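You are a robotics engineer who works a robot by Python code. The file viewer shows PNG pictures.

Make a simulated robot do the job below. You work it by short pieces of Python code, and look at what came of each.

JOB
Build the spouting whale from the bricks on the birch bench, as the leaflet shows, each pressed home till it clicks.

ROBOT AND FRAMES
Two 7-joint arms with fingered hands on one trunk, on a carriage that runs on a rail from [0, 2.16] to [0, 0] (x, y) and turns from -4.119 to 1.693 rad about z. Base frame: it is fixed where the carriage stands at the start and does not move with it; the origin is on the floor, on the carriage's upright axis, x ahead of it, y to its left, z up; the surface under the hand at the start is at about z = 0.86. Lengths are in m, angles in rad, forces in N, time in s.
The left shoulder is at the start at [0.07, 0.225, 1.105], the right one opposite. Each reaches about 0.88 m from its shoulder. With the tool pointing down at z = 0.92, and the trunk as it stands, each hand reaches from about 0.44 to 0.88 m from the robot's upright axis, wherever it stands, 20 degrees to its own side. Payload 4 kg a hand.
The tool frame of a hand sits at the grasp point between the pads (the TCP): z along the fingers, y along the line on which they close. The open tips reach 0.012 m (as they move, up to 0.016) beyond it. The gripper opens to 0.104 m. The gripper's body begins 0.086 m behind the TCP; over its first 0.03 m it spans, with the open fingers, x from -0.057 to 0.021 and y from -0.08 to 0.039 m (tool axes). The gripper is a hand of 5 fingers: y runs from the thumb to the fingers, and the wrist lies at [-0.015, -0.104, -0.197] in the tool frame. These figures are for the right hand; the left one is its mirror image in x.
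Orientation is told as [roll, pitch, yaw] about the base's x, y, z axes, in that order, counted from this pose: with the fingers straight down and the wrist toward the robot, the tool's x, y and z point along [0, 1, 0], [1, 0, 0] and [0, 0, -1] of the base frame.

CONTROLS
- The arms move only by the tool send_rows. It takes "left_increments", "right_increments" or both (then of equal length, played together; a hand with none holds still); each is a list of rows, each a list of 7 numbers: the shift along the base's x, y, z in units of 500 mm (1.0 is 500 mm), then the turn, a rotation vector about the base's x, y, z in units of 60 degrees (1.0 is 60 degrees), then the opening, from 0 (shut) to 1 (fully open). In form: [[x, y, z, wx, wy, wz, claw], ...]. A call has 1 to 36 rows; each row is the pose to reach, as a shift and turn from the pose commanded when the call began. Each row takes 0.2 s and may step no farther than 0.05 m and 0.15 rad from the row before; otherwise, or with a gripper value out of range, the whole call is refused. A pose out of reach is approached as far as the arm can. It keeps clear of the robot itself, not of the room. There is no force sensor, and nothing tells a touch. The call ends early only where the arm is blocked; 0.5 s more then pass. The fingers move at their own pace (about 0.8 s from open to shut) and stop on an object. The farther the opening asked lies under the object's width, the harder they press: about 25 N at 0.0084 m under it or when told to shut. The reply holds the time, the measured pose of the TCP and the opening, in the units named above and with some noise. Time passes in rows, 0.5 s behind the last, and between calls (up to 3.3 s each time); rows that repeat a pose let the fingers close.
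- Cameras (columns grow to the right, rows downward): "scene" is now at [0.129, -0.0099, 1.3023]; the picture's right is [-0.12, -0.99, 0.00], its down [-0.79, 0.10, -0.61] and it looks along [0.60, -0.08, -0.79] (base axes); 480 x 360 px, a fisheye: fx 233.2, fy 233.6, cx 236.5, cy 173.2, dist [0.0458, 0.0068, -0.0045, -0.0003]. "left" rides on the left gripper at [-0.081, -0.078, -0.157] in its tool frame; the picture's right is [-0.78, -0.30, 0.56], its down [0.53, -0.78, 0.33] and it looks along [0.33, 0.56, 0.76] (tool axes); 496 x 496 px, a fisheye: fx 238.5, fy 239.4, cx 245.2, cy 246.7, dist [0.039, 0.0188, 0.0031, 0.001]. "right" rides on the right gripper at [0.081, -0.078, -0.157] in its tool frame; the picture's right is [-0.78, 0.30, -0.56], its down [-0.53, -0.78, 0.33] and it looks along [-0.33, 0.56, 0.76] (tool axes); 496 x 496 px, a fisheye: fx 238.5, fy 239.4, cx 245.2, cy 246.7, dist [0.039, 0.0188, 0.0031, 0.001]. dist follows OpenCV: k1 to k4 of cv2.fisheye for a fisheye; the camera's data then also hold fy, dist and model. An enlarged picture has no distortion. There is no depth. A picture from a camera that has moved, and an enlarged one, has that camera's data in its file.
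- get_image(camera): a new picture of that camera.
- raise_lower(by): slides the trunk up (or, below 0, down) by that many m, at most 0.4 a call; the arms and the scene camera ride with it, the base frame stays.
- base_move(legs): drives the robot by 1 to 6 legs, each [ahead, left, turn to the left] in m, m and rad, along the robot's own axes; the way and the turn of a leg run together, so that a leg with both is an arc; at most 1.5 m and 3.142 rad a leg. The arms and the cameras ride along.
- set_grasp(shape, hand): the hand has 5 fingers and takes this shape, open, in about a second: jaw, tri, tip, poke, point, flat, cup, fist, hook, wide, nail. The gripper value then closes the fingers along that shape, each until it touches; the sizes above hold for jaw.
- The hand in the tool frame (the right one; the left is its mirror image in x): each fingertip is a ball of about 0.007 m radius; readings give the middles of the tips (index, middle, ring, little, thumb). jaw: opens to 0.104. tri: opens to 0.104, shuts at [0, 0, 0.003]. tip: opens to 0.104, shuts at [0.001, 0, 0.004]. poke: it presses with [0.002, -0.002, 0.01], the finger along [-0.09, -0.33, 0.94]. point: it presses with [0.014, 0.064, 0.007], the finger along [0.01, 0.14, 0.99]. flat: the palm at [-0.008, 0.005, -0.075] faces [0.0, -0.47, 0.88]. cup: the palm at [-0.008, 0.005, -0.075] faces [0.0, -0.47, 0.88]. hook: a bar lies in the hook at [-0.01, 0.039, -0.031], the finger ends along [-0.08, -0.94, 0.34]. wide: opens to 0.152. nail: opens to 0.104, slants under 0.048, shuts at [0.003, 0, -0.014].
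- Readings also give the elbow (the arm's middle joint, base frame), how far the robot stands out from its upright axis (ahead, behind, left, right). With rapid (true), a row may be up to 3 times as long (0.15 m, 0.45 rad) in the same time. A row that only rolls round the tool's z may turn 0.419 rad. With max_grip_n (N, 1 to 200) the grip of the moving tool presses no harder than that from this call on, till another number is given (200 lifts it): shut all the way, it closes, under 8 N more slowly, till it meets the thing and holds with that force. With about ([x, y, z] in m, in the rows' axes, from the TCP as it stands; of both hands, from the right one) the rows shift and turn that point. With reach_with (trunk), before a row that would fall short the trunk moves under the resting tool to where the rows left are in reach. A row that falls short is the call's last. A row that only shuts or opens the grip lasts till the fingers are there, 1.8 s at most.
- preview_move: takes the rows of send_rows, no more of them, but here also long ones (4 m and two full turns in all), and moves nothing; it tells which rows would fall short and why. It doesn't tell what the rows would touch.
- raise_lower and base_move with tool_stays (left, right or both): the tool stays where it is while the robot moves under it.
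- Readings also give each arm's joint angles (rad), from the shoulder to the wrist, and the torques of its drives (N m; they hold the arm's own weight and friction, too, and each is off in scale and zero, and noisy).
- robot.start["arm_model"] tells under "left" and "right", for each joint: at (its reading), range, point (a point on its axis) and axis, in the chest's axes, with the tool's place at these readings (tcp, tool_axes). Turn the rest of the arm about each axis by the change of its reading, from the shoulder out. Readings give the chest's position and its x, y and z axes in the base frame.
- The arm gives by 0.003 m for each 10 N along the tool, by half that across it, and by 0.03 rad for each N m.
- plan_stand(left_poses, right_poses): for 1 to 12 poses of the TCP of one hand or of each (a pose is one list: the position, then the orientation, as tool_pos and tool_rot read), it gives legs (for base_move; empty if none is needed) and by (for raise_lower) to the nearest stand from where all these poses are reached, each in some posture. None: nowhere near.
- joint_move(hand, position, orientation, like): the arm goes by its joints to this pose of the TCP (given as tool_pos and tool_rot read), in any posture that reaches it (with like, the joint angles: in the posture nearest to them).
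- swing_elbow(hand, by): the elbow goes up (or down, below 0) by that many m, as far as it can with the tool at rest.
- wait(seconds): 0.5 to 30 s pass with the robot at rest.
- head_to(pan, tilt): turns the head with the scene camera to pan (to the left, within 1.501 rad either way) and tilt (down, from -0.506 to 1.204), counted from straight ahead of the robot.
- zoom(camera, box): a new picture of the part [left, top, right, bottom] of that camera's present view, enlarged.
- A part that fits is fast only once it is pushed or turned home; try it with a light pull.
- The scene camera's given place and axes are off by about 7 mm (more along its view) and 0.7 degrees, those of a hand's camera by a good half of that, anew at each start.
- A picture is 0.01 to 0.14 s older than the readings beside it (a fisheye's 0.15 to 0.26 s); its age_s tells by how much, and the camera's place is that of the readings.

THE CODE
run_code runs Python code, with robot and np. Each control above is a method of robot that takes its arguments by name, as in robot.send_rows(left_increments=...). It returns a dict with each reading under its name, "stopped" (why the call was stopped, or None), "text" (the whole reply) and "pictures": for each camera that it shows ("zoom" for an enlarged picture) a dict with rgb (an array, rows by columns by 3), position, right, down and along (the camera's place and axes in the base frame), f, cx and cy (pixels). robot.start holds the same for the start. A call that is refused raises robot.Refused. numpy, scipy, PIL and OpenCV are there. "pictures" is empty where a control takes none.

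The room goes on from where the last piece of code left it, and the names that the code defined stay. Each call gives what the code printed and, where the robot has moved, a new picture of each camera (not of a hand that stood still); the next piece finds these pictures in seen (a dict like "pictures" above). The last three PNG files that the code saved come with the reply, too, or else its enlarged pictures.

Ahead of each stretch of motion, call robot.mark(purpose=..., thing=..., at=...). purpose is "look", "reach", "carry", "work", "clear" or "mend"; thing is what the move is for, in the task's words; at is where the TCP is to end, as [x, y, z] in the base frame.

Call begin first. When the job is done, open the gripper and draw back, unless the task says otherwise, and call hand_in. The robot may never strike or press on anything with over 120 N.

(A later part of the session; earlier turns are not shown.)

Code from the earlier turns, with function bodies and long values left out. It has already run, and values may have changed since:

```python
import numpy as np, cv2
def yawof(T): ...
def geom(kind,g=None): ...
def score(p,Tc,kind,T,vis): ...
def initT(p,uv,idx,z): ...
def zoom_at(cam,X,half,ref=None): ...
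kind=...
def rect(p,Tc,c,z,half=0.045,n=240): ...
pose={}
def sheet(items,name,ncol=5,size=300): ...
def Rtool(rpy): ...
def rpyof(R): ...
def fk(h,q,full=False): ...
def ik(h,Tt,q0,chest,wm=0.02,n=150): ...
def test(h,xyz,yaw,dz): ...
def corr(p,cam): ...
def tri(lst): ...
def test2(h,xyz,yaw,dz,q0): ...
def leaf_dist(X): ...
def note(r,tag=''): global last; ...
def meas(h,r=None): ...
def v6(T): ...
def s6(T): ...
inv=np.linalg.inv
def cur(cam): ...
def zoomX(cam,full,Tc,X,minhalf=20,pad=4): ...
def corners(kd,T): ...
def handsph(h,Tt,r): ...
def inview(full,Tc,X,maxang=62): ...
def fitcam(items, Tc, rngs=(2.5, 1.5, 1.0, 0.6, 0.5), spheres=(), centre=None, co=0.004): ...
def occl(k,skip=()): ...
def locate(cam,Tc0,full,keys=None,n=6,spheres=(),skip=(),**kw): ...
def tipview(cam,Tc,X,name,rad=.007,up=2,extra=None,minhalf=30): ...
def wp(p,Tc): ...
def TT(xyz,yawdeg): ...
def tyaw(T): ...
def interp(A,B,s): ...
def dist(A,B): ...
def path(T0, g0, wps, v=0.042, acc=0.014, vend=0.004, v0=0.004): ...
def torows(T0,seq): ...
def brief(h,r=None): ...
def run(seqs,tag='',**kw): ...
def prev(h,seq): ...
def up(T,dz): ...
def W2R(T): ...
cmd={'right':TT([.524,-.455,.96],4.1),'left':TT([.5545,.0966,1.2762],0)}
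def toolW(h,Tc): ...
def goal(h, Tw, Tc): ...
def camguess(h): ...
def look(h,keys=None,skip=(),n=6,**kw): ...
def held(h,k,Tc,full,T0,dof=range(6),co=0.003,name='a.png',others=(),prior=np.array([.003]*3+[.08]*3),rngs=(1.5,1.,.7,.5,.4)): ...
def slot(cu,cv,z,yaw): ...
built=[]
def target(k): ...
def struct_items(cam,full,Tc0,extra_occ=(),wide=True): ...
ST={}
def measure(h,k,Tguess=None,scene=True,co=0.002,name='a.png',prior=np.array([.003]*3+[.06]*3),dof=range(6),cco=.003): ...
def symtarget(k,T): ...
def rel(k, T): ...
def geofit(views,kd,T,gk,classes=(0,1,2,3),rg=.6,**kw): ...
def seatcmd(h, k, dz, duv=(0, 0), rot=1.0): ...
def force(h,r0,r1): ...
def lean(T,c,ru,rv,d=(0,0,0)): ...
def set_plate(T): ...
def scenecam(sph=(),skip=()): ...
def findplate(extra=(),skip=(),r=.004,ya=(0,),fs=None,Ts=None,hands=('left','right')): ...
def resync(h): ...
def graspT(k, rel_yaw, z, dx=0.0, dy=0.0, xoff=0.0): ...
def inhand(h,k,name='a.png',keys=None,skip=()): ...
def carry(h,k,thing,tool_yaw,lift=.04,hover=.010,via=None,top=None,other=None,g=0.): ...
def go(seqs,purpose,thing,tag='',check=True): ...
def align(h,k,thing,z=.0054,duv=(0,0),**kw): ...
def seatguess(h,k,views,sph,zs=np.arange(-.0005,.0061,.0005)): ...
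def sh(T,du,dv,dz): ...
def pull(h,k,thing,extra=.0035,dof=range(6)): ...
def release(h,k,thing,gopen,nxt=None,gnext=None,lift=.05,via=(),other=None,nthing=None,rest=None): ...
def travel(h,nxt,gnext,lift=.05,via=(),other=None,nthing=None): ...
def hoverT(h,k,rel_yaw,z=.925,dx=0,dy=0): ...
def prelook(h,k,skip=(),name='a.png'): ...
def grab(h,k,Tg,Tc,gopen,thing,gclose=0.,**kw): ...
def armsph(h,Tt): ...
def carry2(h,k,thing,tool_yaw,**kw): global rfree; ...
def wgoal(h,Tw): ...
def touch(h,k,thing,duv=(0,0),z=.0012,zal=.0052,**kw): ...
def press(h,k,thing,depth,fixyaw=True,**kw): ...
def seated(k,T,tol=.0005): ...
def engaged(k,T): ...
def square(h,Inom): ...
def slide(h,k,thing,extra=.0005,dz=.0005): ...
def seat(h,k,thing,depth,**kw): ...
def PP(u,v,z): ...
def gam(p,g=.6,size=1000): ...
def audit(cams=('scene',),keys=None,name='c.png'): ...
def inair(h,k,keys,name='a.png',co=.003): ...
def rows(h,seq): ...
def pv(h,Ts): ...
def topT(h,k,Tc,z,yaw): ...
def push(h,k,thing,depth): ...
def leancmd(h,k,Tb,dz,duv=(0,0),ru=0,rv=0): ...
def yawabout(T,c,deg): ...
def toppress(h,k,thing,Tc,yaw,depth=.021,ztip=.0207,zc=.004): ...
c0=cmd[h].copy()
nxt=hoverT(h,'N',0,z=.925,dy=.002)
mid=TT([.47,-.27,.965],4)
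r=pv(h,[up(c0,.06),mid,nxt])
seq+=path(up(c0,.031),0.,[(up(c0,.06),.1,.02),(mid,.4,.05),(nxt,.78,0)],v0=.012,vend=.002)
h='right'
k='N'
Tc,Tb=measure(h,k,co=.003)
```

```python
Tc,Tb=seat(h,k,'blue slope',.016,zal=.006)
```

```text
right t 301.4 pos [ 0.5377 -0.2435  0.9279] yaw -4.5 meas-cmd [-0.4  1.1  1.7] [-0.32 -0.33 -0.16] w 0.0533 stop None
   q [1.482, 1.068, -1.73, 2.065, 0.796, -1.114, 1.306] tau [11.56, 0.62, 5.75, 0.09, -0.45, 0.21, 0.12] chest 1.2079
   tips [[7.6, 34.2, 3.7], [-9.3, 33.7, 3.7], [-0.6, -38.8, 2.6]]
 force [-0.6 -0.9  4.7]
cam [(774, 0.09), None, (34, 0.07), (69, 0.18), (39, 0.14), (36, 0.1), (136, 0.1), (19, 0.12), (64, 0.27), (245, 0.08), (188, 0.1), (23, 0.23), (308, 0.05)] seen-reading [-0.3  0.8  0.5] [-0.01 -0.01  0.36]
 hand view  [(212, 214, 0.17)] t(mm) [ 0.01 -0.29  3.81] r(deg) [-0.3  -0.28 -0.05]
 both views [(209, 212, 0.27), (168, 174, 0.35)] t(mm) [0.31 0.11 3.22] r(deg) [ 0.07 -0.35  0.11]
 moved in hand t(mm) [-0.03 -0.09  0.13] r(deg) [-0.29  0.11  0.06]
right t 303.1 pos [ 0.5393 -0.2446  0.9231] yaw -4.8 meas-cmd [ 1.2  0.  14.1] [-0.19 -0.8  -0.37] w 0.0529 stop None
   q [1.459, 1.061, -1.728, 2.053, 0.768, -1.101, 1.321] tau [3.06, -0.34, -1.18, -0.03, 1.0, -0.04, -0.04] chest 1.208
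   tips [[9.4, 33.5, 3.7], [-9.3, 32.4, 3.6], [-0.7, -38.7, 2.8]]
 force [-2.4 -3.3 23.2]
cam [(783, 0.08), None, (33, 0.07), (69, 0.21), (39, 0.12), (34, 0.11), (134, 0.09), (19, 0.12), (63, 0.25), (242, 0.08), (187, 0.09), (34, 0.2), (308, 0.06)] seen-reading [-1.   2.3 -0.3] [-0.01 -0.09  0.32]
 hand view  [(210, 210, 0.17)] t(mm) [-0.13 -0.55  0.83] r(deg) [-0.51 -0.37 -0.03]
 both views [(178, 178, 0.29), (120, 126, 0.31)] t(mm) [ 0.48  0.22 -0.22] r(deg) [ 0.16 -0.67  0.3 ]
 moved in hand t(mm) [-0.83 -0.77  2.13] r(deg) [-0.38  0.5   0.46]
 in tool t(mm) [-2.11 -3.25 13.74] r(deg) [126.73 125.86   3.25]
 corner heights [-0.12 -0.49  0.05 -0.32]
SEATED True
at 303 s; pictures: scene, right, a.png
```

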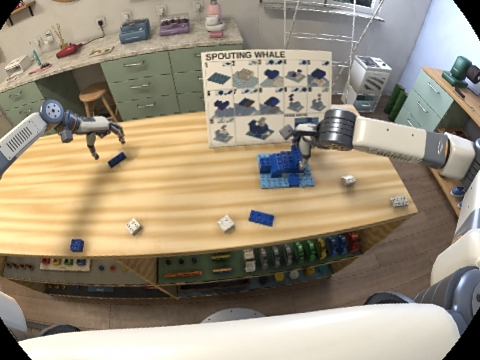

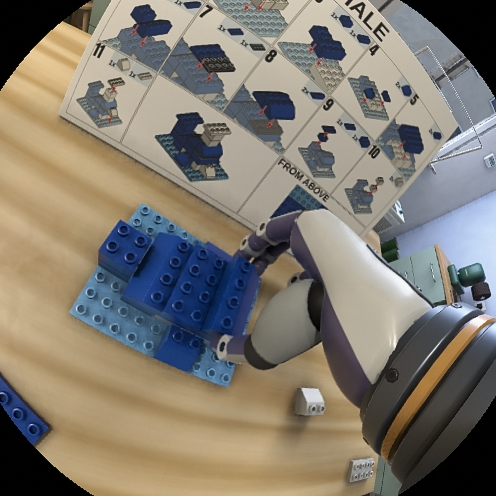

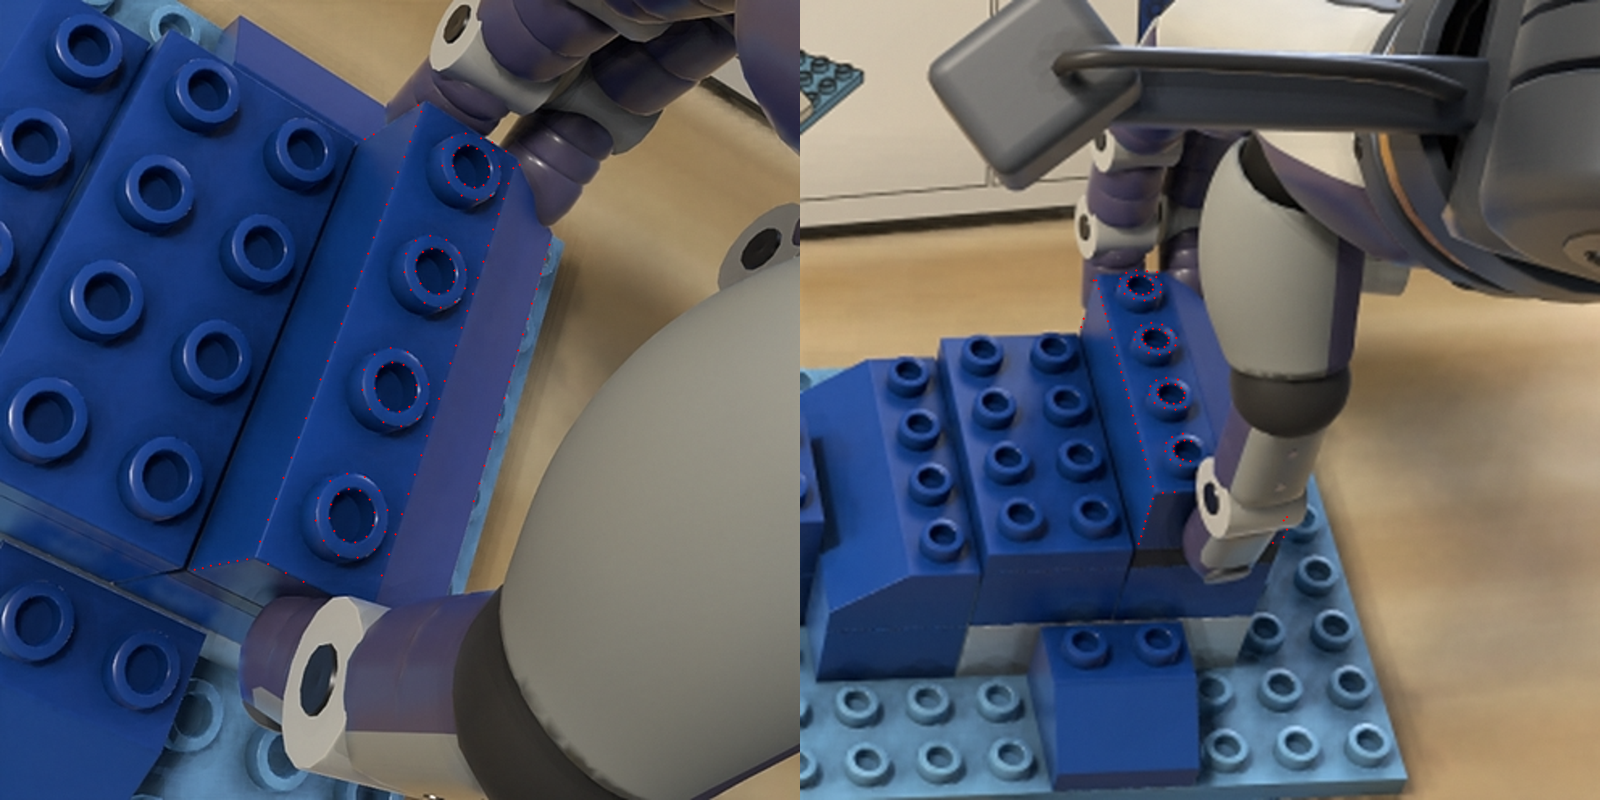

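```python
Tc,Tb=pull(h,k,'blue slope'); print(seated(k,Tb))
```

```text
right t 304.4 pos [ 0.5375 -0.2443  0.9266] yaw -4.5 meas-cmd [-0.6  0.3 -1. ] [-0.36 -0.15 -0.08] w 0.0528 stop None
   q [1.47, 1.066, -1.717, 2.063, 0.794, -1.119, 1.304] tau [15.07, 1.38, 7.88, 0.38, -0.73, 0.3, 0.1] chest 1.2074
   tips [[9.4, 33.5, 3.7], [-8.5, 33.2, 4.0], [-0.2, -39.4, 3.2]]
 rose 3.5 force [ 1.1 -0.3 -2.5]
cam [(794, 0.08), None, (35, 0.05), (53, 0.2), (38, 0.13), (34, 0.1), (135, 0.09), (20, 0.15), (57, 0.23), (242, 0.08), (187, 0.08), (36, 0.2), (304, 0.05)] seen-reading [ 0.5  1.8 -2.9] [ 0.92 -0.77 -0.3 ]
 hand view  [(207, 210, 0.2)] t(mm) [-0.13 -0.46  0.59] r(deg) [-0.51 -0.25 -0.01]
 both views [(178, 180, 0.28), (132, 136, 0.29)] t(mm) [ 0.37  0.19 -0.29] r(deg) [ 0.05 -0.49  0.25]
 moved in hand t(mm) [ 0.25  0.2  -0.98] r(deg) [-0.57  0.08  0.29]
 corner heights [-0.19 -0.46 -0.13 -0.4 ]
True
at 304 s; pictures: scene, right, a.png
```

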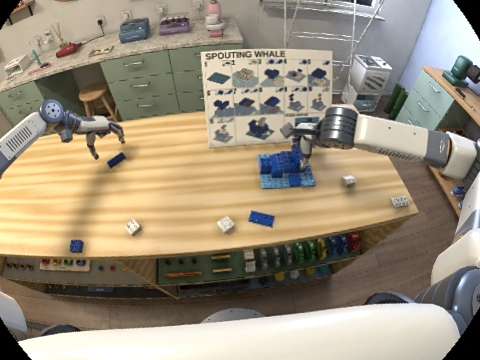

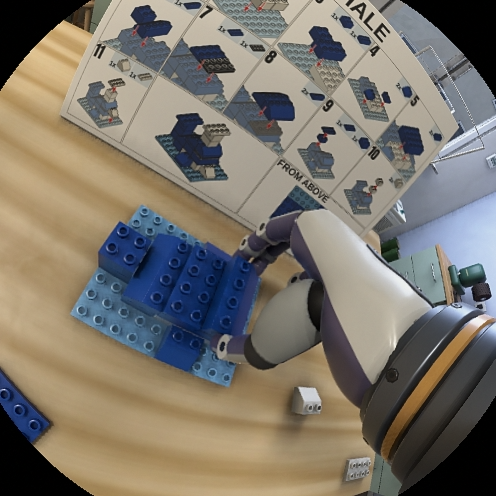

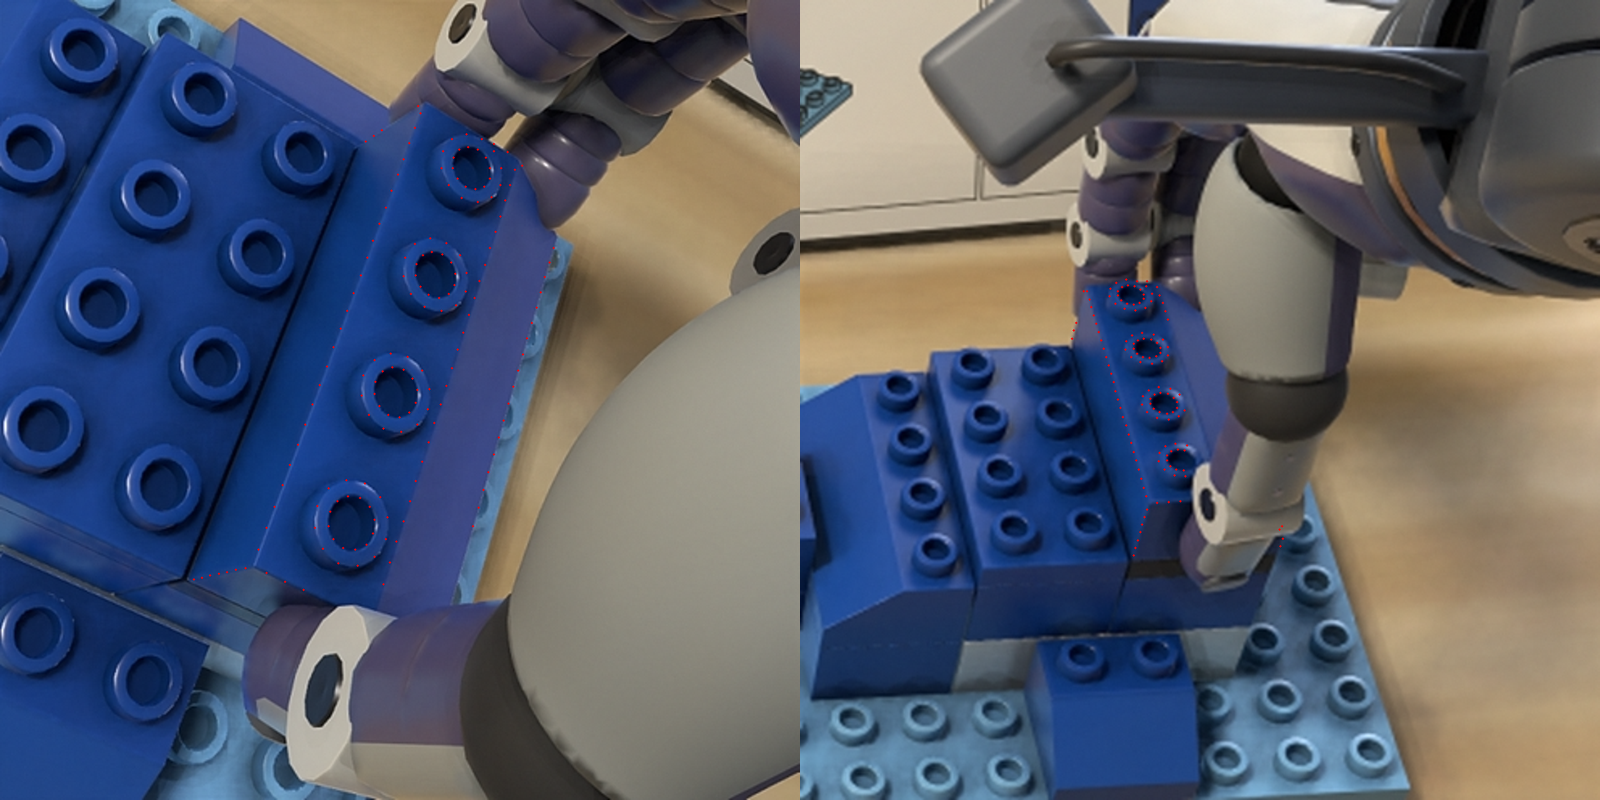

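```python
nxt=hoverT(h,'Q',0,z=.925,dy=.003)
r=pv(h,[up(cmd[h],.06),nxt,up(nxt,-.05)])
release(h,k,'blue slope',.76,nxt,.7,lift=.055,nthing='white slope')
findplate(r=.004,ya=(-1,0,1))
audit(('scene',))
h='left'; k='A'
Tc=prelook(h,k,name='b.png')
```

```text
every row is in reach
right fingertips at the last pose, as now bent (base frame): [[0.455, -0.371, 0.871], [0.473, -0.37, 0.871], [0.492, -0.406, 0.94], [0.504, -0.405, 0.945], [0.471, -0.442, 0.872]]
right t 305.9 pos [ 0.5385 -0.2451  0.9243] yaw -4.5 meas-cmd [ 0.4 -0.5  0.2] [-0.36 -0.15 -0.08] w 0.0812 stop None
   q [1.463, 1.065, -1.717, 2.059, 0.787, -1.114, 1.306] tau [14.28, 0.67, 6.92, 0.53, -0.71, 0.29, 0.09] chest 1.2075
   tips [[8.8, 47.0, 3.9], [-8.5, 46.1, 3.8], [0.2, -48.2, 3.8]]
right t 310.0 pos [ 0.4662 -0.4047  0.9265] yaw 95.5 meas-cmd [-0.8 -1.5  1.2] [ 0.13 -0.16  0.09] w 0.0743 stop None
   q [1.45, 1.295, -1.663, 1.485, 2.22, -1.344, -1.625] tau [12.11, 2.53, 6.84, 0.05, 0.74, -0.08, 0.17] chest 1.2051
   tips [[9.5, 43.9, 3.5], [-7.5, 43.9, 4.1], [-0.3, -44.0, 3.2]]
plate moved t(mm) [ 0.76 -0.52  0.  ] r(deg) [0.   0.   0.46] [(933, 952, 0.16)] [ 0.5367 -0.212   0.858 ] -93.87
B [(24, 24, 0.31)] dz 0.03 tilt -0.42 -0.04
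J [(55, 69, 0.19)] dz 0.32 tilt 0.54 -0.27
I [(39, 45, 0.26)] dz 0.51 tilt 0.54 0.26
R [(137, 145, 0.35)] dz -0.48 tilt -1.15 0.29
D [(26, 26, 0.36)] dz 0.17 tilt -0.35 0.09
M [(26, 27, 0.43)] dz 0.36 tilt -0.09 -0.03
E [(194, 211, 0.32)] dz -0.02 tilt -0.06 0.19
C [(165, 186, 0.27)] dz -0.10 tilt -0.20 0.06
F [(53, 53, 0.21)] dz 0.50 tilt 0.41 0.59
S [(277, 305, 0.3)] dz -0.07 tilt -0.11 0.24
N [(239, 249, 0.39)] dz 0.04 tilt -0.00 0.10
cam {'A': (244, np.float64(0.08)), 'PL': (787, np.float64(0.18))}
  seen-reading [ 0.2  1.3 -0.8] [ 0.05  0.11 -0.21]  seen-cmd [-0.2  0.5 -0.8]
 part A [(243, 252, 0.4)] t(mm) [-0.01  0.01  0.  ] r(deg) [ 0.    0.   -0.02]
at 311 s; pictures: scene, right, c.png, b.png
```

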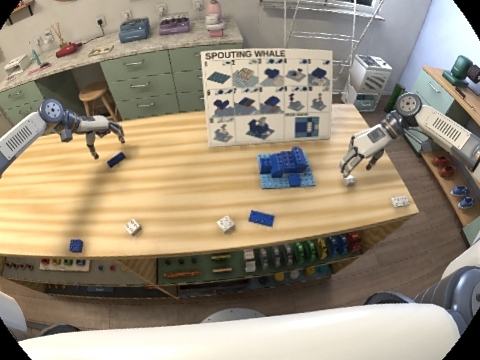

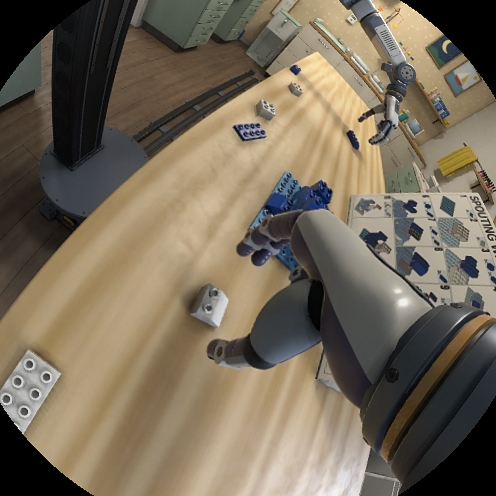

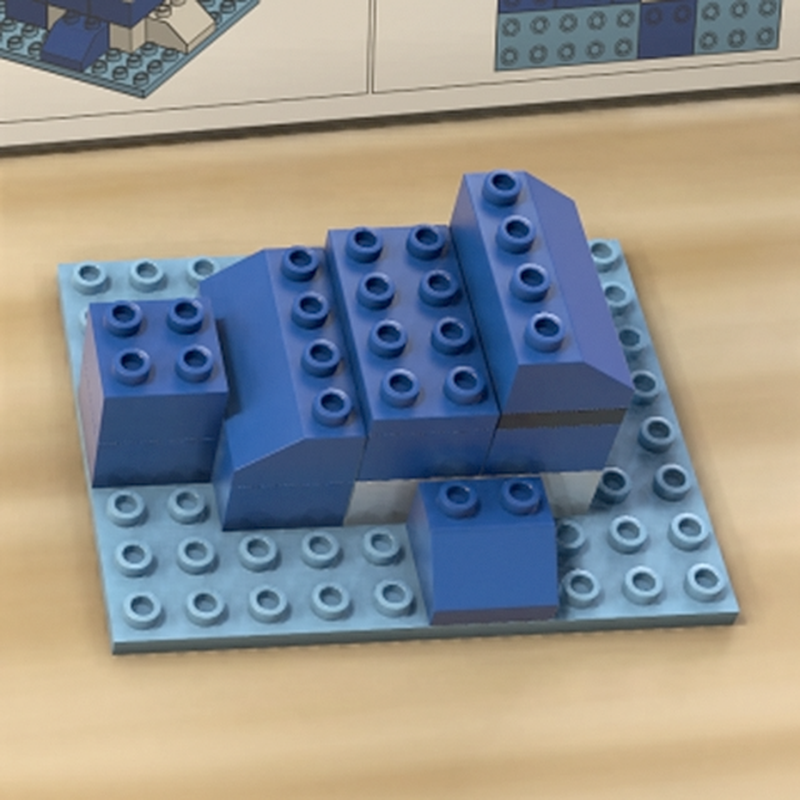

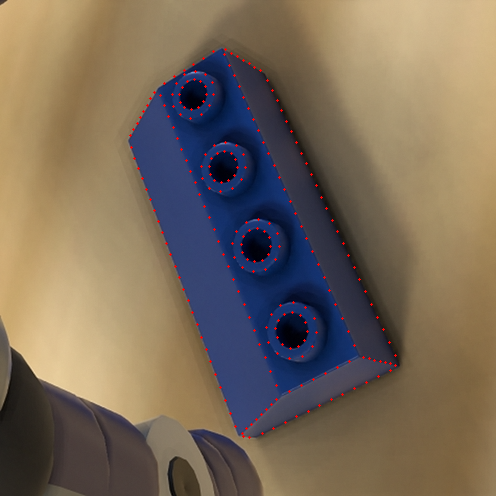

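```python
grab(h,k,graspT(k,-180,.0155,dy=.0015),Tc,.78,'blue slope')
inhand(h,k)
```

```text
left t 313.2 pos [0.6473 0.3301 0.8735] yaw -50.9 meas-cmd [-0.3  1.1 -0.8] [0.2  0.01 0.01] w 0.0589 stop None
   q [1.353, 0.906, -1.623, 1.164, 2.025, -0.824, -0.871] tau [14.93, -0.14, 7.04, 0.18, 0.55, 0.31, -0.01] chest 1.2051
   tips [[-8.4, 37.8, 3.7], [9.6, 36.9, 3.6], [-0.1, -35.1, 3.1]]
numpy/_core/fromnumeric.py:3860: RuntimeWarning: Mean of empty slice.
  return _methods._mean(a, axis=axis, dtype=dtype,
numpy/_core/_methods.py:144: RuntimeWarning: invalid value encountered in scalar divide
  ret = ret.dtype.type(ret / rcount)
Traceback (most recent call last):
  File "code133", line 2, in <module>
    inhand(h,k)
    ~~~~~~^^^^^
  File "code19", line 5, in look
    Tc,info,items=locate(h,Tc0,full,keys=keys,n=n,spheres=sph,skip=skip,**kw)
                  ~~~~~~^^^^^^^^^^^^^^^^^^^^^^^^^^^^^^^^^^^^^^^^^^^^^^^^^^^^^
ValueError: need at least one array to concatenate
at 313 s; pictures: scene, left
```

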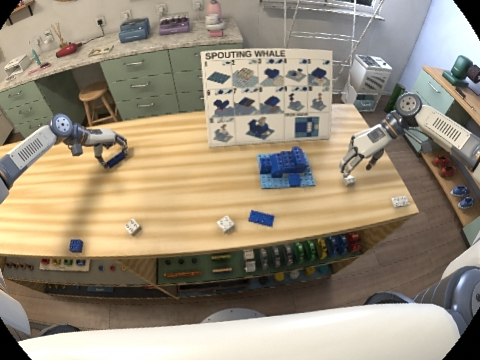

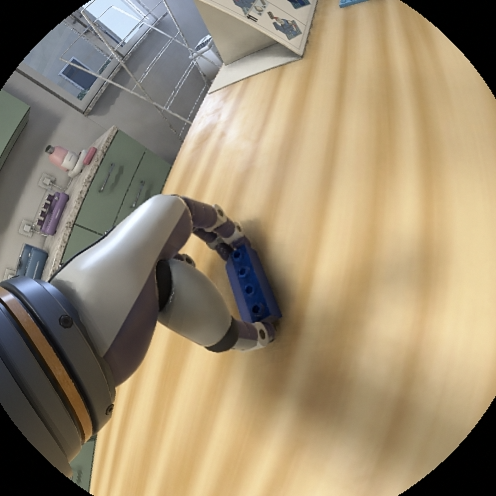

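```python
def inhand0(h,k,T0=None,co=.004):
    full=cur(h); Tc=camguess(h)
    T,p=held(h,k,Tc,full,pose[k] if T0 is None else T0,name='b.png',co=co)
    print(' in tool',s6(inv(toolW(h,Tc))@T)); ST[h,'inh']=inv(Tc)@T; ST[h,'Tc']=Tc; ST[h,'Tb']=T
inhand0(h,k)
seq=carry(h,k,'blue slope',-4,lift=.065,hover=.009,duv=(-.004,0),via=None)
for T_,g_ in seq: print(np.round(T_[:3,3],4),round(np.degrees(yawof(T_))-90,1),g_)
```

```text
held A [(204, 216, 0.18)] pos [0.6474 0.3336 0.8583] rpy [ -0.41   0.18 128.78]
 in tool t(mm) [ 1.21 -0.79 15.26] r(deg) [ 127.26 -126.64    0.32]
hover [ 0.5378 -0.2095  0.9348] [-0.2  0.5 -3.6]
[0.6476 0.329  0.8852] -50.9 0.0
[0.6476 0.329  0.9099] -50.9 0.0
[0.6436 0.3098 0.9387] -49.3 0.0
[0.6354 0.2691 0.941 ] -45.7 0.0
[0.6271 0.2283 0.9422] -42.1 0.0
[0.6187 0.1875 0.9433] -38.5 0.0
[0.6104 0.1468 0.9445] -34.9 0.0
[0.6021 0.106  0.9457] -31.3 0.0
[0.5938 0.0652 0.9469] -27.7 0.0
[0.5855 0.0244 0.948 ] -24.2 0.0
[ 0.5772 -0.0164  0.9492] -20.6 0.0
[ 0.5689 -0.0571  0.9504] -17.0 0.0
[ 0.5606 -0.0979  0.9515] -13.4 0.0
[ 0.5523 -0.1386  0.9527] -9.8 0.0
[ 0.5452 -0.1736  0.9537] -6.7 0.0
[ 0.5399 -0.1993  0.9534] -4.5 0.0
[ 0.5379 -0.2092  0.9416] -3.6 0.0
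[ 0.5378 -0.2095  0.9348] -3.6 0.0
[ 0.5378 -0.2095  0.9348] -3.6 0.0
at 313 s; pictures: b.png
```

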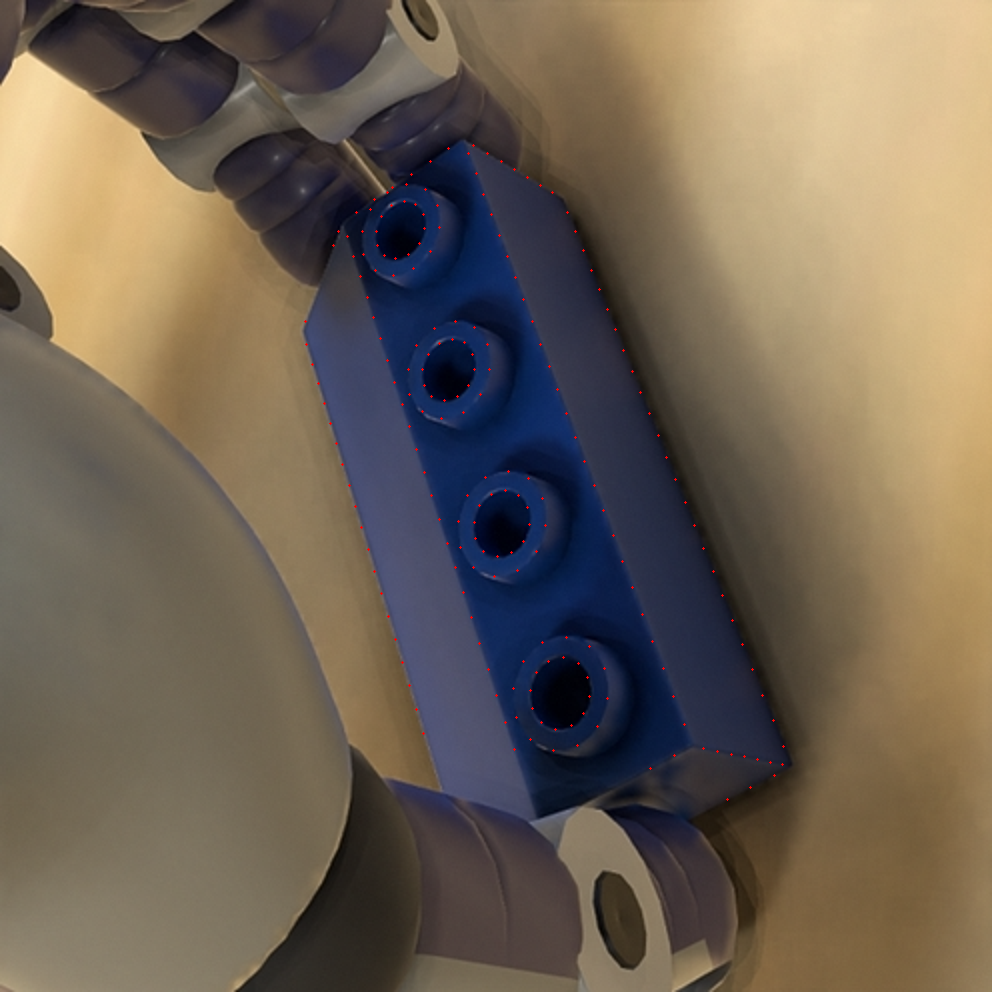

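```python
carry2(h,k,'blue slope',-4,lift=.065,hover=.009,duv=(-.004,0))
Tc,Tb=measure(h,k,co=.003)
print(' in tool',s6(inv(toolW(h,Tc))@Tb))
```

```text
hover [ 0.5378 -0.2095  0.9348] [-0.2  0.5 -3.6]
left t 317.3 pos [ 0.5404 -0.2103  0.9325] yaw -3.8 meas-cmd [ 2.6 -0.8 -2.3] [-0.06 -0.24 -0.19] w 0.0524 stop None
   q [1.431, -0.23, -1.639, 1.255, 0.81, -1.422, 1.506] tau [15.24, -3.05, 6.87, 0.56, -0.81, 0.09, -0.01] chest 1.2041
   tips [[-9.2, 35.3, 4.1], [7.3, 37.1, 3.2], [-0.1, -35.1, 3.1]]
cam [(929, 0.11), (38, 0.07), (79, 0.04), None, (19, 0.25), None, (140, 0.11), (94, 0.07), (29, 0.18), (19, 0.16), (1, 0.2), (80, 0.14), (18, 0.17), (243, 0.09)] seen-reading [-2.1  0.5 -1. ] [-0.05  0.11 -0.02]
 hand view  [(164, 181, 0.16)] t(mm) [-3.64  2.32  7.08] r(deg) [-0.15  0.45 -0.07]
 both views [(168, 183, 0.2), (46, 57, 0.39)] t(mm) [-3.3   1.84  7.67] r(deg) [-0.51  0.36  0.16]
 moved in hand t(mm) [-1.19  0.16  0.69] r(deg) [-0.46 -0.64  0.37]
 in tool t(mm) [ 1.04  0.39 14.56] r(deg) [ 126.94 -127.13   -0.91]
at 318 s; pictures: scene, left, a.png
```

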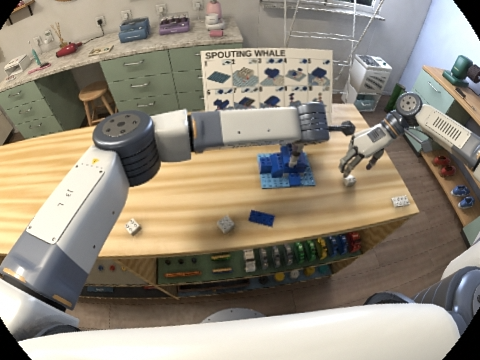

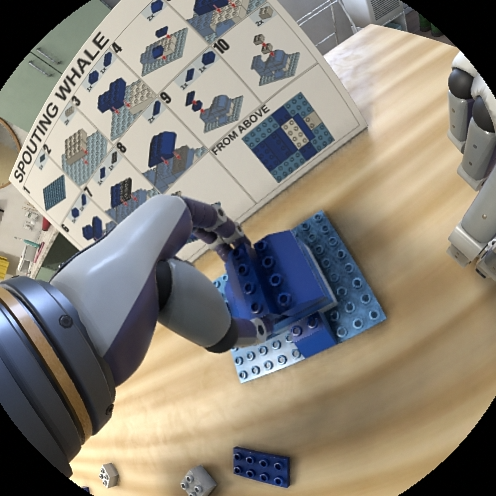

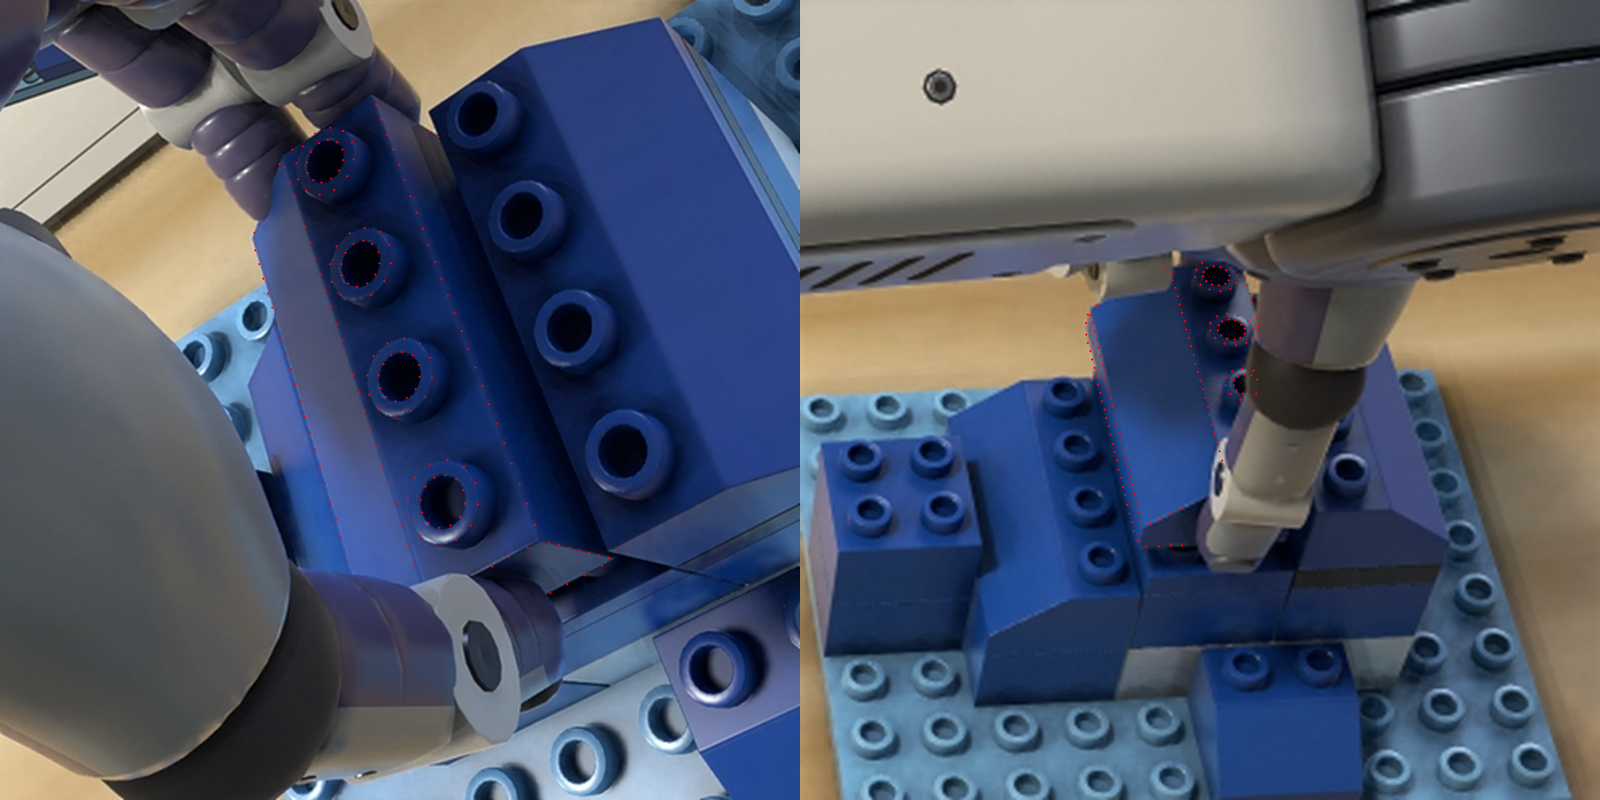

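```python
Tc,Tb=seat(h,k,'blue slope',.016,zal=.006)
```

```text
left t 319.0 pos [ 0.5362 -0.2138  0.9288] yaw -3.9 meas-cmd [ 0.5 -1.2  0.5] [ 0.05  0.32 -0.15] w 0.0525 stop None
   q [1.388, -0.237, -1.614, 1.25, 0.761, -1.436, 1.494] tau [15.28, -3.39, 5.57, -0.04, -0.47, -0.28, -0.13] chest 1.2068
   tips [[-9.2, 35.3, 4.1], [7.3, 37.1, 3.2], [-0.1, -35.1, 3.1]]
 force [ 0.5 -1.1  2.6]
cam [(889, 0.1), (38, 0.04), (73, 0.04), None, (7, 0.24), None, (139, 0.11), (95, 0.08), (22, 0.2), (45, 0.05), None, (80, 0.14), (13, 0.14), (238, 0.1)] seen-reading [-0.   1.1 -1.4] [0.08 0.01 0.04]
 hand view  [(171, 180, 0.19)] t(mm) [-0.11 -0.22  3.73] r(deg) [-0.25  0.53  0.05]
 both views [(170, 181, 0.18), (39, 42, 0.78)] t(mm) [-0.11 -0.26  3.73] r(deg) [-0.29  0.52  0.1 ]
 moved in hand t(mm) [0.08 0.03 0.13] r(deg) [-0.19  0.13 -0.11]
left t 320.8 pos [ 0.5365 -0.2154  0.9231] yaw -4.0 meas-cmd [ 0.8 -2.8 12. ] [-0.18 -0.53 -0.13] w 0.0522 stop None
   q [1.374, -0.236, -1.621, 1.244, 0.74, -1.421, 1.499] tau [6.32, -1.87, 0.18, -0.02, 1.73, -0.56, -0.31] chest 1.2062
   tips [[-9.2, 35.3, 4.1], [8.1, 36.4, 2.1], [-0.1, -35.1, 3.1]]
 force [ 1.9 -0.8 20.2]
cam [(870, 0.1), (38, 0.07), (69, 0.06), None, (2, 0.25), None, (140, 0.1), (95, 0.08), (19, 0.17), (49, 0.06), None, (80, 0.14), (9, 0.18), (238, 0.1)] seen-reading [-0.   2.7 -1.2] [-0.01  0.2   0.11]
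 hand view  [(170, 174, 0.15)] t(mm) [-0.7   0.55 -0.76] r(deg) [ 0.24  0.81 -0.21]
 both views [(175, 179, 0.25), (30, 35, 0.68)] t(mm) [-0.27 -0.09 -0.07] r(deg) [-0.28  0.58  0.08]
 moved in hand t(mm) [ 0.27 -0.19  1.65] r(deg) [-0.45 -0.62  0.08]
 in tool t(mm) [ 1.18  0.05 12.78] r(deg) [ 126.89 -127.01   -2.16]
 corner heights [-0.06 -0.38  0.25 -0.08]
SEATED True
at 321 s; pictures: scene, left, a.png
```

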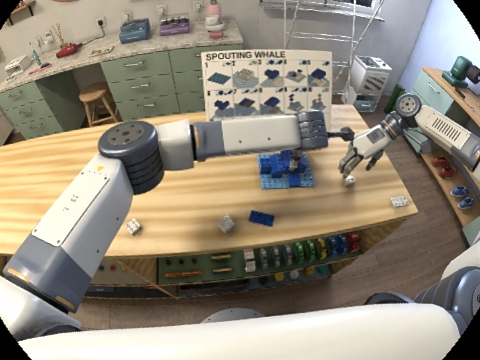

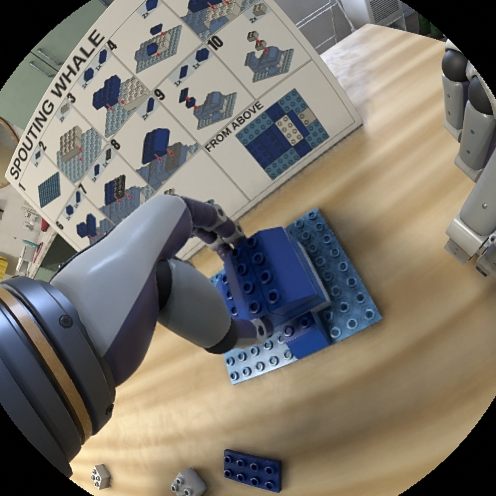

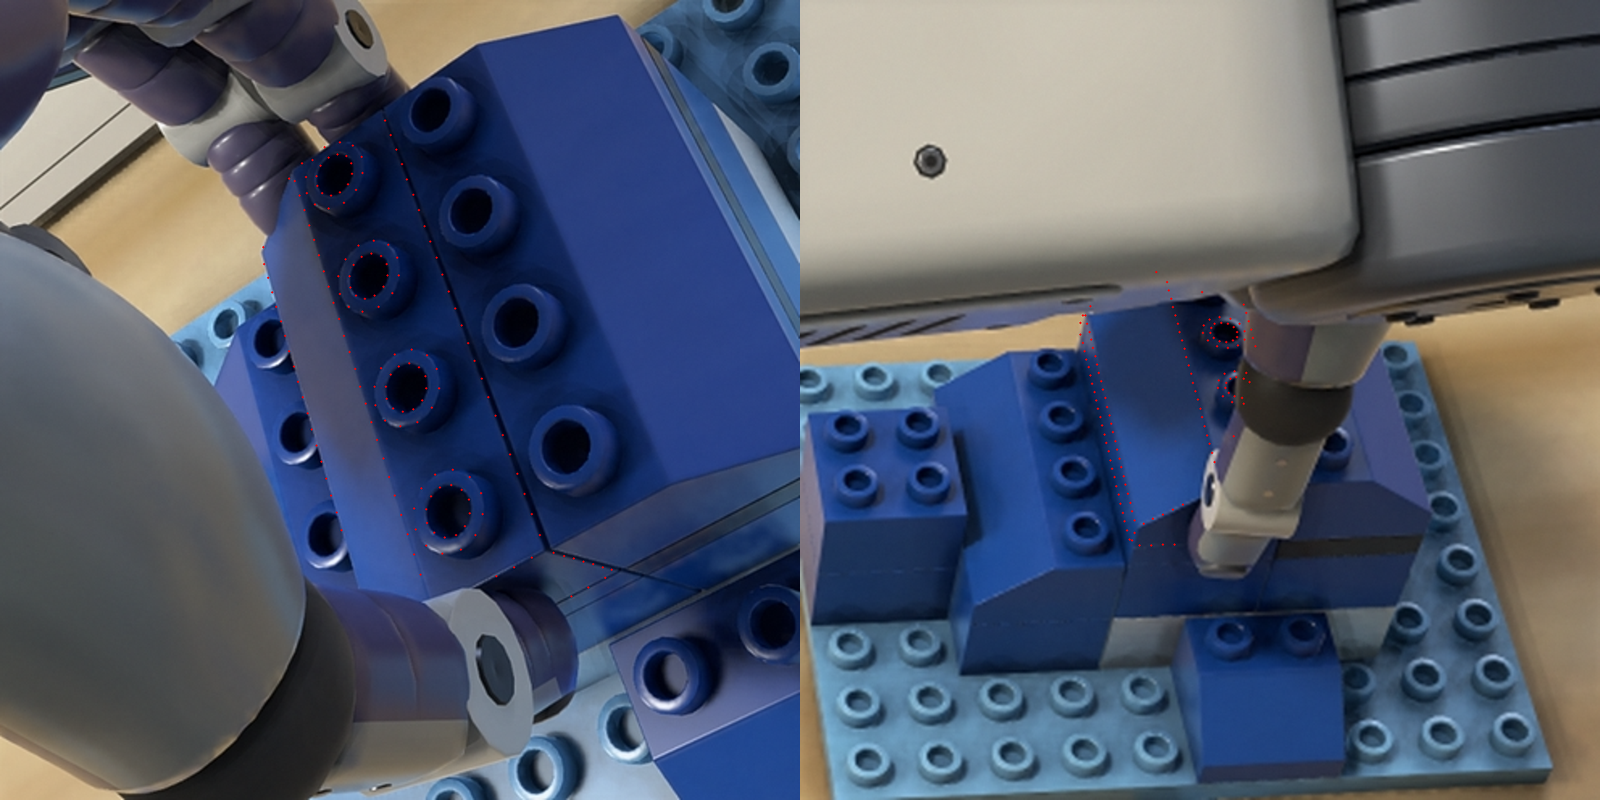

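```python
Tc,Tb=pull(h,k,'blue slope'); ok=seated(k,Tb); print(ok)
if ok:
    release(h,k,'blue slope',.76,hoverT(h,'H',90,z=.925),.48,lift=.05,nthing='blue brick')
    findplate(r=.004,ya=(-1,0,1))
    audit(('scene',))
    k='H'; Tc=prelook(h,k,name='b.png')
```

```text
left t 322.0 pos [ 0.5375 -0.2135  0.9266] yaw -3.8 meas-cmd [ 1.8 -0.9 -1. ] [0.15 0.03 0.04] w 0.052 stop None
   q [1.379, -0.232, -1.611, 1.253, 0.749, -1.436, 1.492] tau [17.22, -4.74, 7.17, 0.54, -0.77, 0.02, -0.08] chest 1.2067
   tips [[-9.2, 35.3, 4.1], [8.6, 35.9, 3.8], [-0.1, -35.1, 3.1]]
 rose 3.5 force [ 0.9 -0.2 -2.3]
cam [(903, 0.1), (38, 0.08), (72, 0.06), None, (7, 0.39), None, (138, 0.1), (95, 0.06), (20, 0.16), (72, 0.08), None, (80, 0.14), (11, 0.21), (238, 0.09)] seen-reading [-0.9  0.7 -3.2] [ 0.05 -0.29 -0.05]
 hand view  [(169, 176, 0.15)] t(mm) [-0.58  0.39 -0.58] r(deg) [ 0.16  0.79 -0.17]
 both views [(173, 179, 0.24), (33, 40, 0.86)] t(mm) [-0.17 -0.22  0.1 ] r(deg) [-0.35  0.61  0.11]
 moved in hand t(mm) [ 0.27  0.12 -1.3 ] r(deg) [0.35 0.02 0.01]
 corner heights [ 0.08 -0.26  0.47  0.13]
True
left t 323.4 pos [ 0.5372 -0.2133  0.9223] yaw -3.9 meas-cmd [ 1.5 -0.7 -1.8] [ 0.15  0.03 -0.07] w 0.0784 stop None
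   q [1.375, -0.234, -1.613, 1.25, 0.745, -1.433, 1.492] tau [15.88, -4.12, 6.24, 0.26, -0.67, 0.0, -0.07] chest 1.2068
   tips [[-9.4, 46.6, 4.4], [7.8, 47.0, 3.1], [-0.2, -47.6, 3.5]]
PREVIEW left left hand would fall short: row 14, 15, 16, 17, 18, 19 (row 14: joint 4 at its end (1 is at the shoulder); short by 0.031 m and 0.0 rad; another posture of the arm reaches the last pose; with reach_with the robot looks for a place from which the rows are in reach)
left fingertips at the last pose, as now bent (base frame): [[0.394, 0.391, 0.922], [0.394, 0.408, 0.922], [0.341, 0.425, 0.983], [0.34, 0.437, 0.99], [0.299, 0.4, 0.923]]
Traceback (most recent call last):
  File "code137", line 3, in <module>
    release(h,k,'blue slope',.76,hoverT(h,'H',90,z=.925),.48,lift=.05,nthing='blue brick')
    ~~~~~~~^^^^^^^^^^^^^^^^^^^^^^^^^^^^^^^^^^^^^^^^^^^^^^^^^^^^^^^^^^^^^^^^^^^^^^^^^^^^^^^
  File "code52", line 7, in release
    if nxt is not None: travel(h,nxt,gnext,lift,via,other,nthing)
                        ~~~~~~^^^^^^^^^^^^^^^^^^^^^^^^^^^^^^^^^^^
  File "code52", line 12, in travel
    go(s,'reach',nthing); note(robot.wait(seconds=.5))
    ~~^^^^^^^^^^^^^^^^^^
RuntimeError: not in reach
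at 323 s; pictures: scene, left, a.png
```

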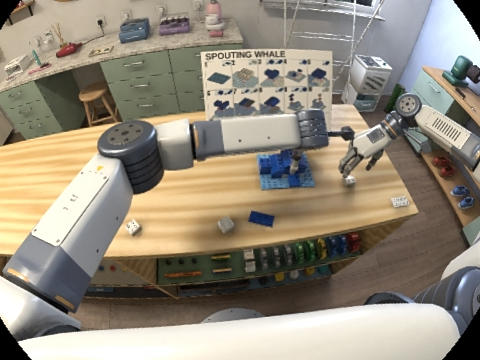

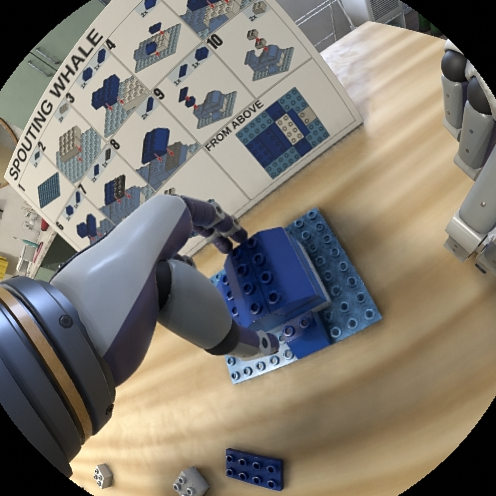

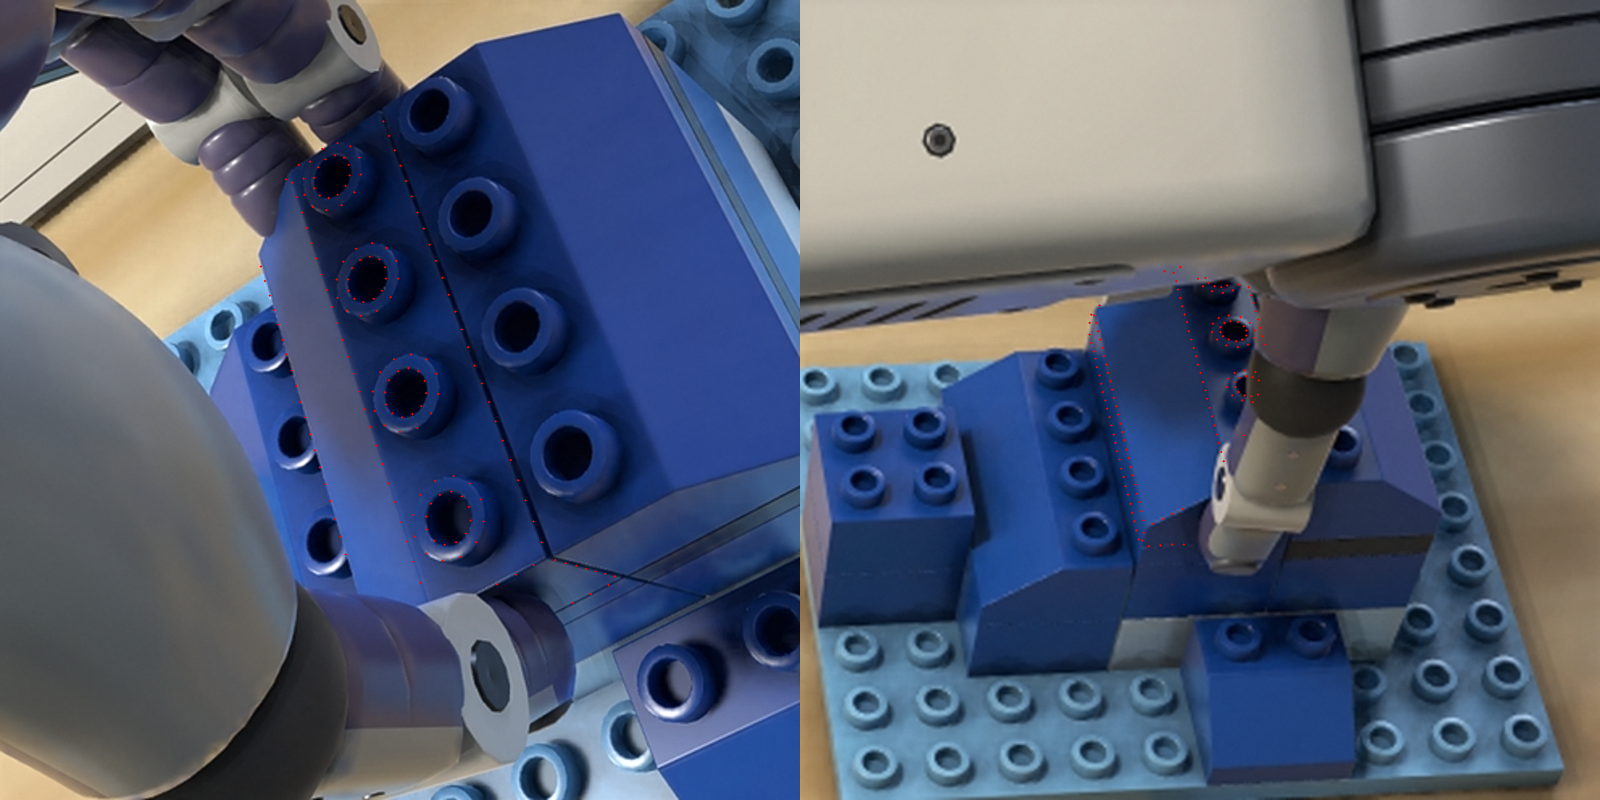

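```python
print(built)
nxt=hoverT(h,'H',0,z=.925); t=target('H')[:3,3]
r=pv(h,[up(cmd[h],.05),nxt,up(nxt,-.046),up(nxt,.03),TT([t[0],t[1],.955],-94),TT([t[0],t[1],.91],-94)])
if 'every row is in reach' in r['text']:
    travel(h,nxt,.48,.05,nthing='blue brick')
    findplate(r=.004,ya=(-1,0,1))
    audit(('scene',))
    k='H'; Tc=prelook(h,k,name='b.png')
```

```text
['P', 'B', 'J', 'I', 'O', 'R', 'D', 'M', 'E', 'C', 'F', 'S', 'N', 'A']
every row is in reach
left fingertips at the last pose, as now bent (base frame): [[0.53, -0.195, 0.905], [0.547, -0.197, 0.905], [0.567, -0.145, 0.966], [0.579, -0.145, 0.973], [0.545, -0.101, 0.906]]
left t 328.0 pos [0.3463 0.4002 0.9258] yaw -89.7 meas-cmd [ 0.6 -0.9 -0.5] [-0.06 -0.06  0.27] w 0.0505 stop None
   q [1.347, 1.665, -1.625, 1.916, 2.168, -1.197, -1.524] tau [5.46, 0.6, 7.18, 0.01, 0.77, -0.07, -0.04] chest 1.2071
   tips [[-8.9, 31.4, 4.0], [8.8, 32.2, 3.4], [-0.2, -33.3, 2.7]]
plate moved t(mm) [-0.98 -0.91  0.  ] r(deg) [0. 0. 0.] [(932, 947, 0.19)] [ 0.5359 -0.211   0.858 ] -93.87
B [(24, 24, 0.23)] dz 0.01 tilt -0.47 0.16
J [(53, 69, 0.18)] dz 0.33 tilt 0.38 -0.05
I [(38, 45, 0.26)] dz 0.55 tilt 0.55 0.42
R [(138, 145, 0.35)] dz -0.46 tilt -1.23 0.35
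D [(26, 26, 0.32)] dz 0.24 tilt -0.27 0.04
M [(25, 27, 0.37)] dz 0.43 tilt 0.01 0.05
E [(192, 211, 0.32)] dz -0.02 tilt -0.07 0.24
C [(160, 186, 0.21)] dz -0.07 tilt -0.15 0.07
F [(28, 28, 0.25)] dz 0.20 tilt 0.12 -0.26
S [(31, 48, 0.48)] dz -1.46 tilt -0.66 -0.70
N [(207, 218, 0.4)] dz -0.01 tilt -0.03 0.37
A [(223, 245, 0.4)] dz -0.07 tilt -0.11 0.17
cam {'H': (178, np.float64(0.04)), 'K': (172, np.float64(0.09)), 'L': (247, np.float64(0.08)), 'Q': (140, np.float64(0.14)), 'T': (289, np.float64(0.18))}
  seen-reading [-0.2  1.8 -1. ] [-0.02 -0.04 -0.11]  seen-cmd [ 0.5  0.6 -1.5]
 part H [(178, 182, 0.31)] t(mm) [ 0.   -0.01  0.  ] r(deg) [0. 0. 0.]
at 328 s; pictures: scene, left, c.png, b.png
```

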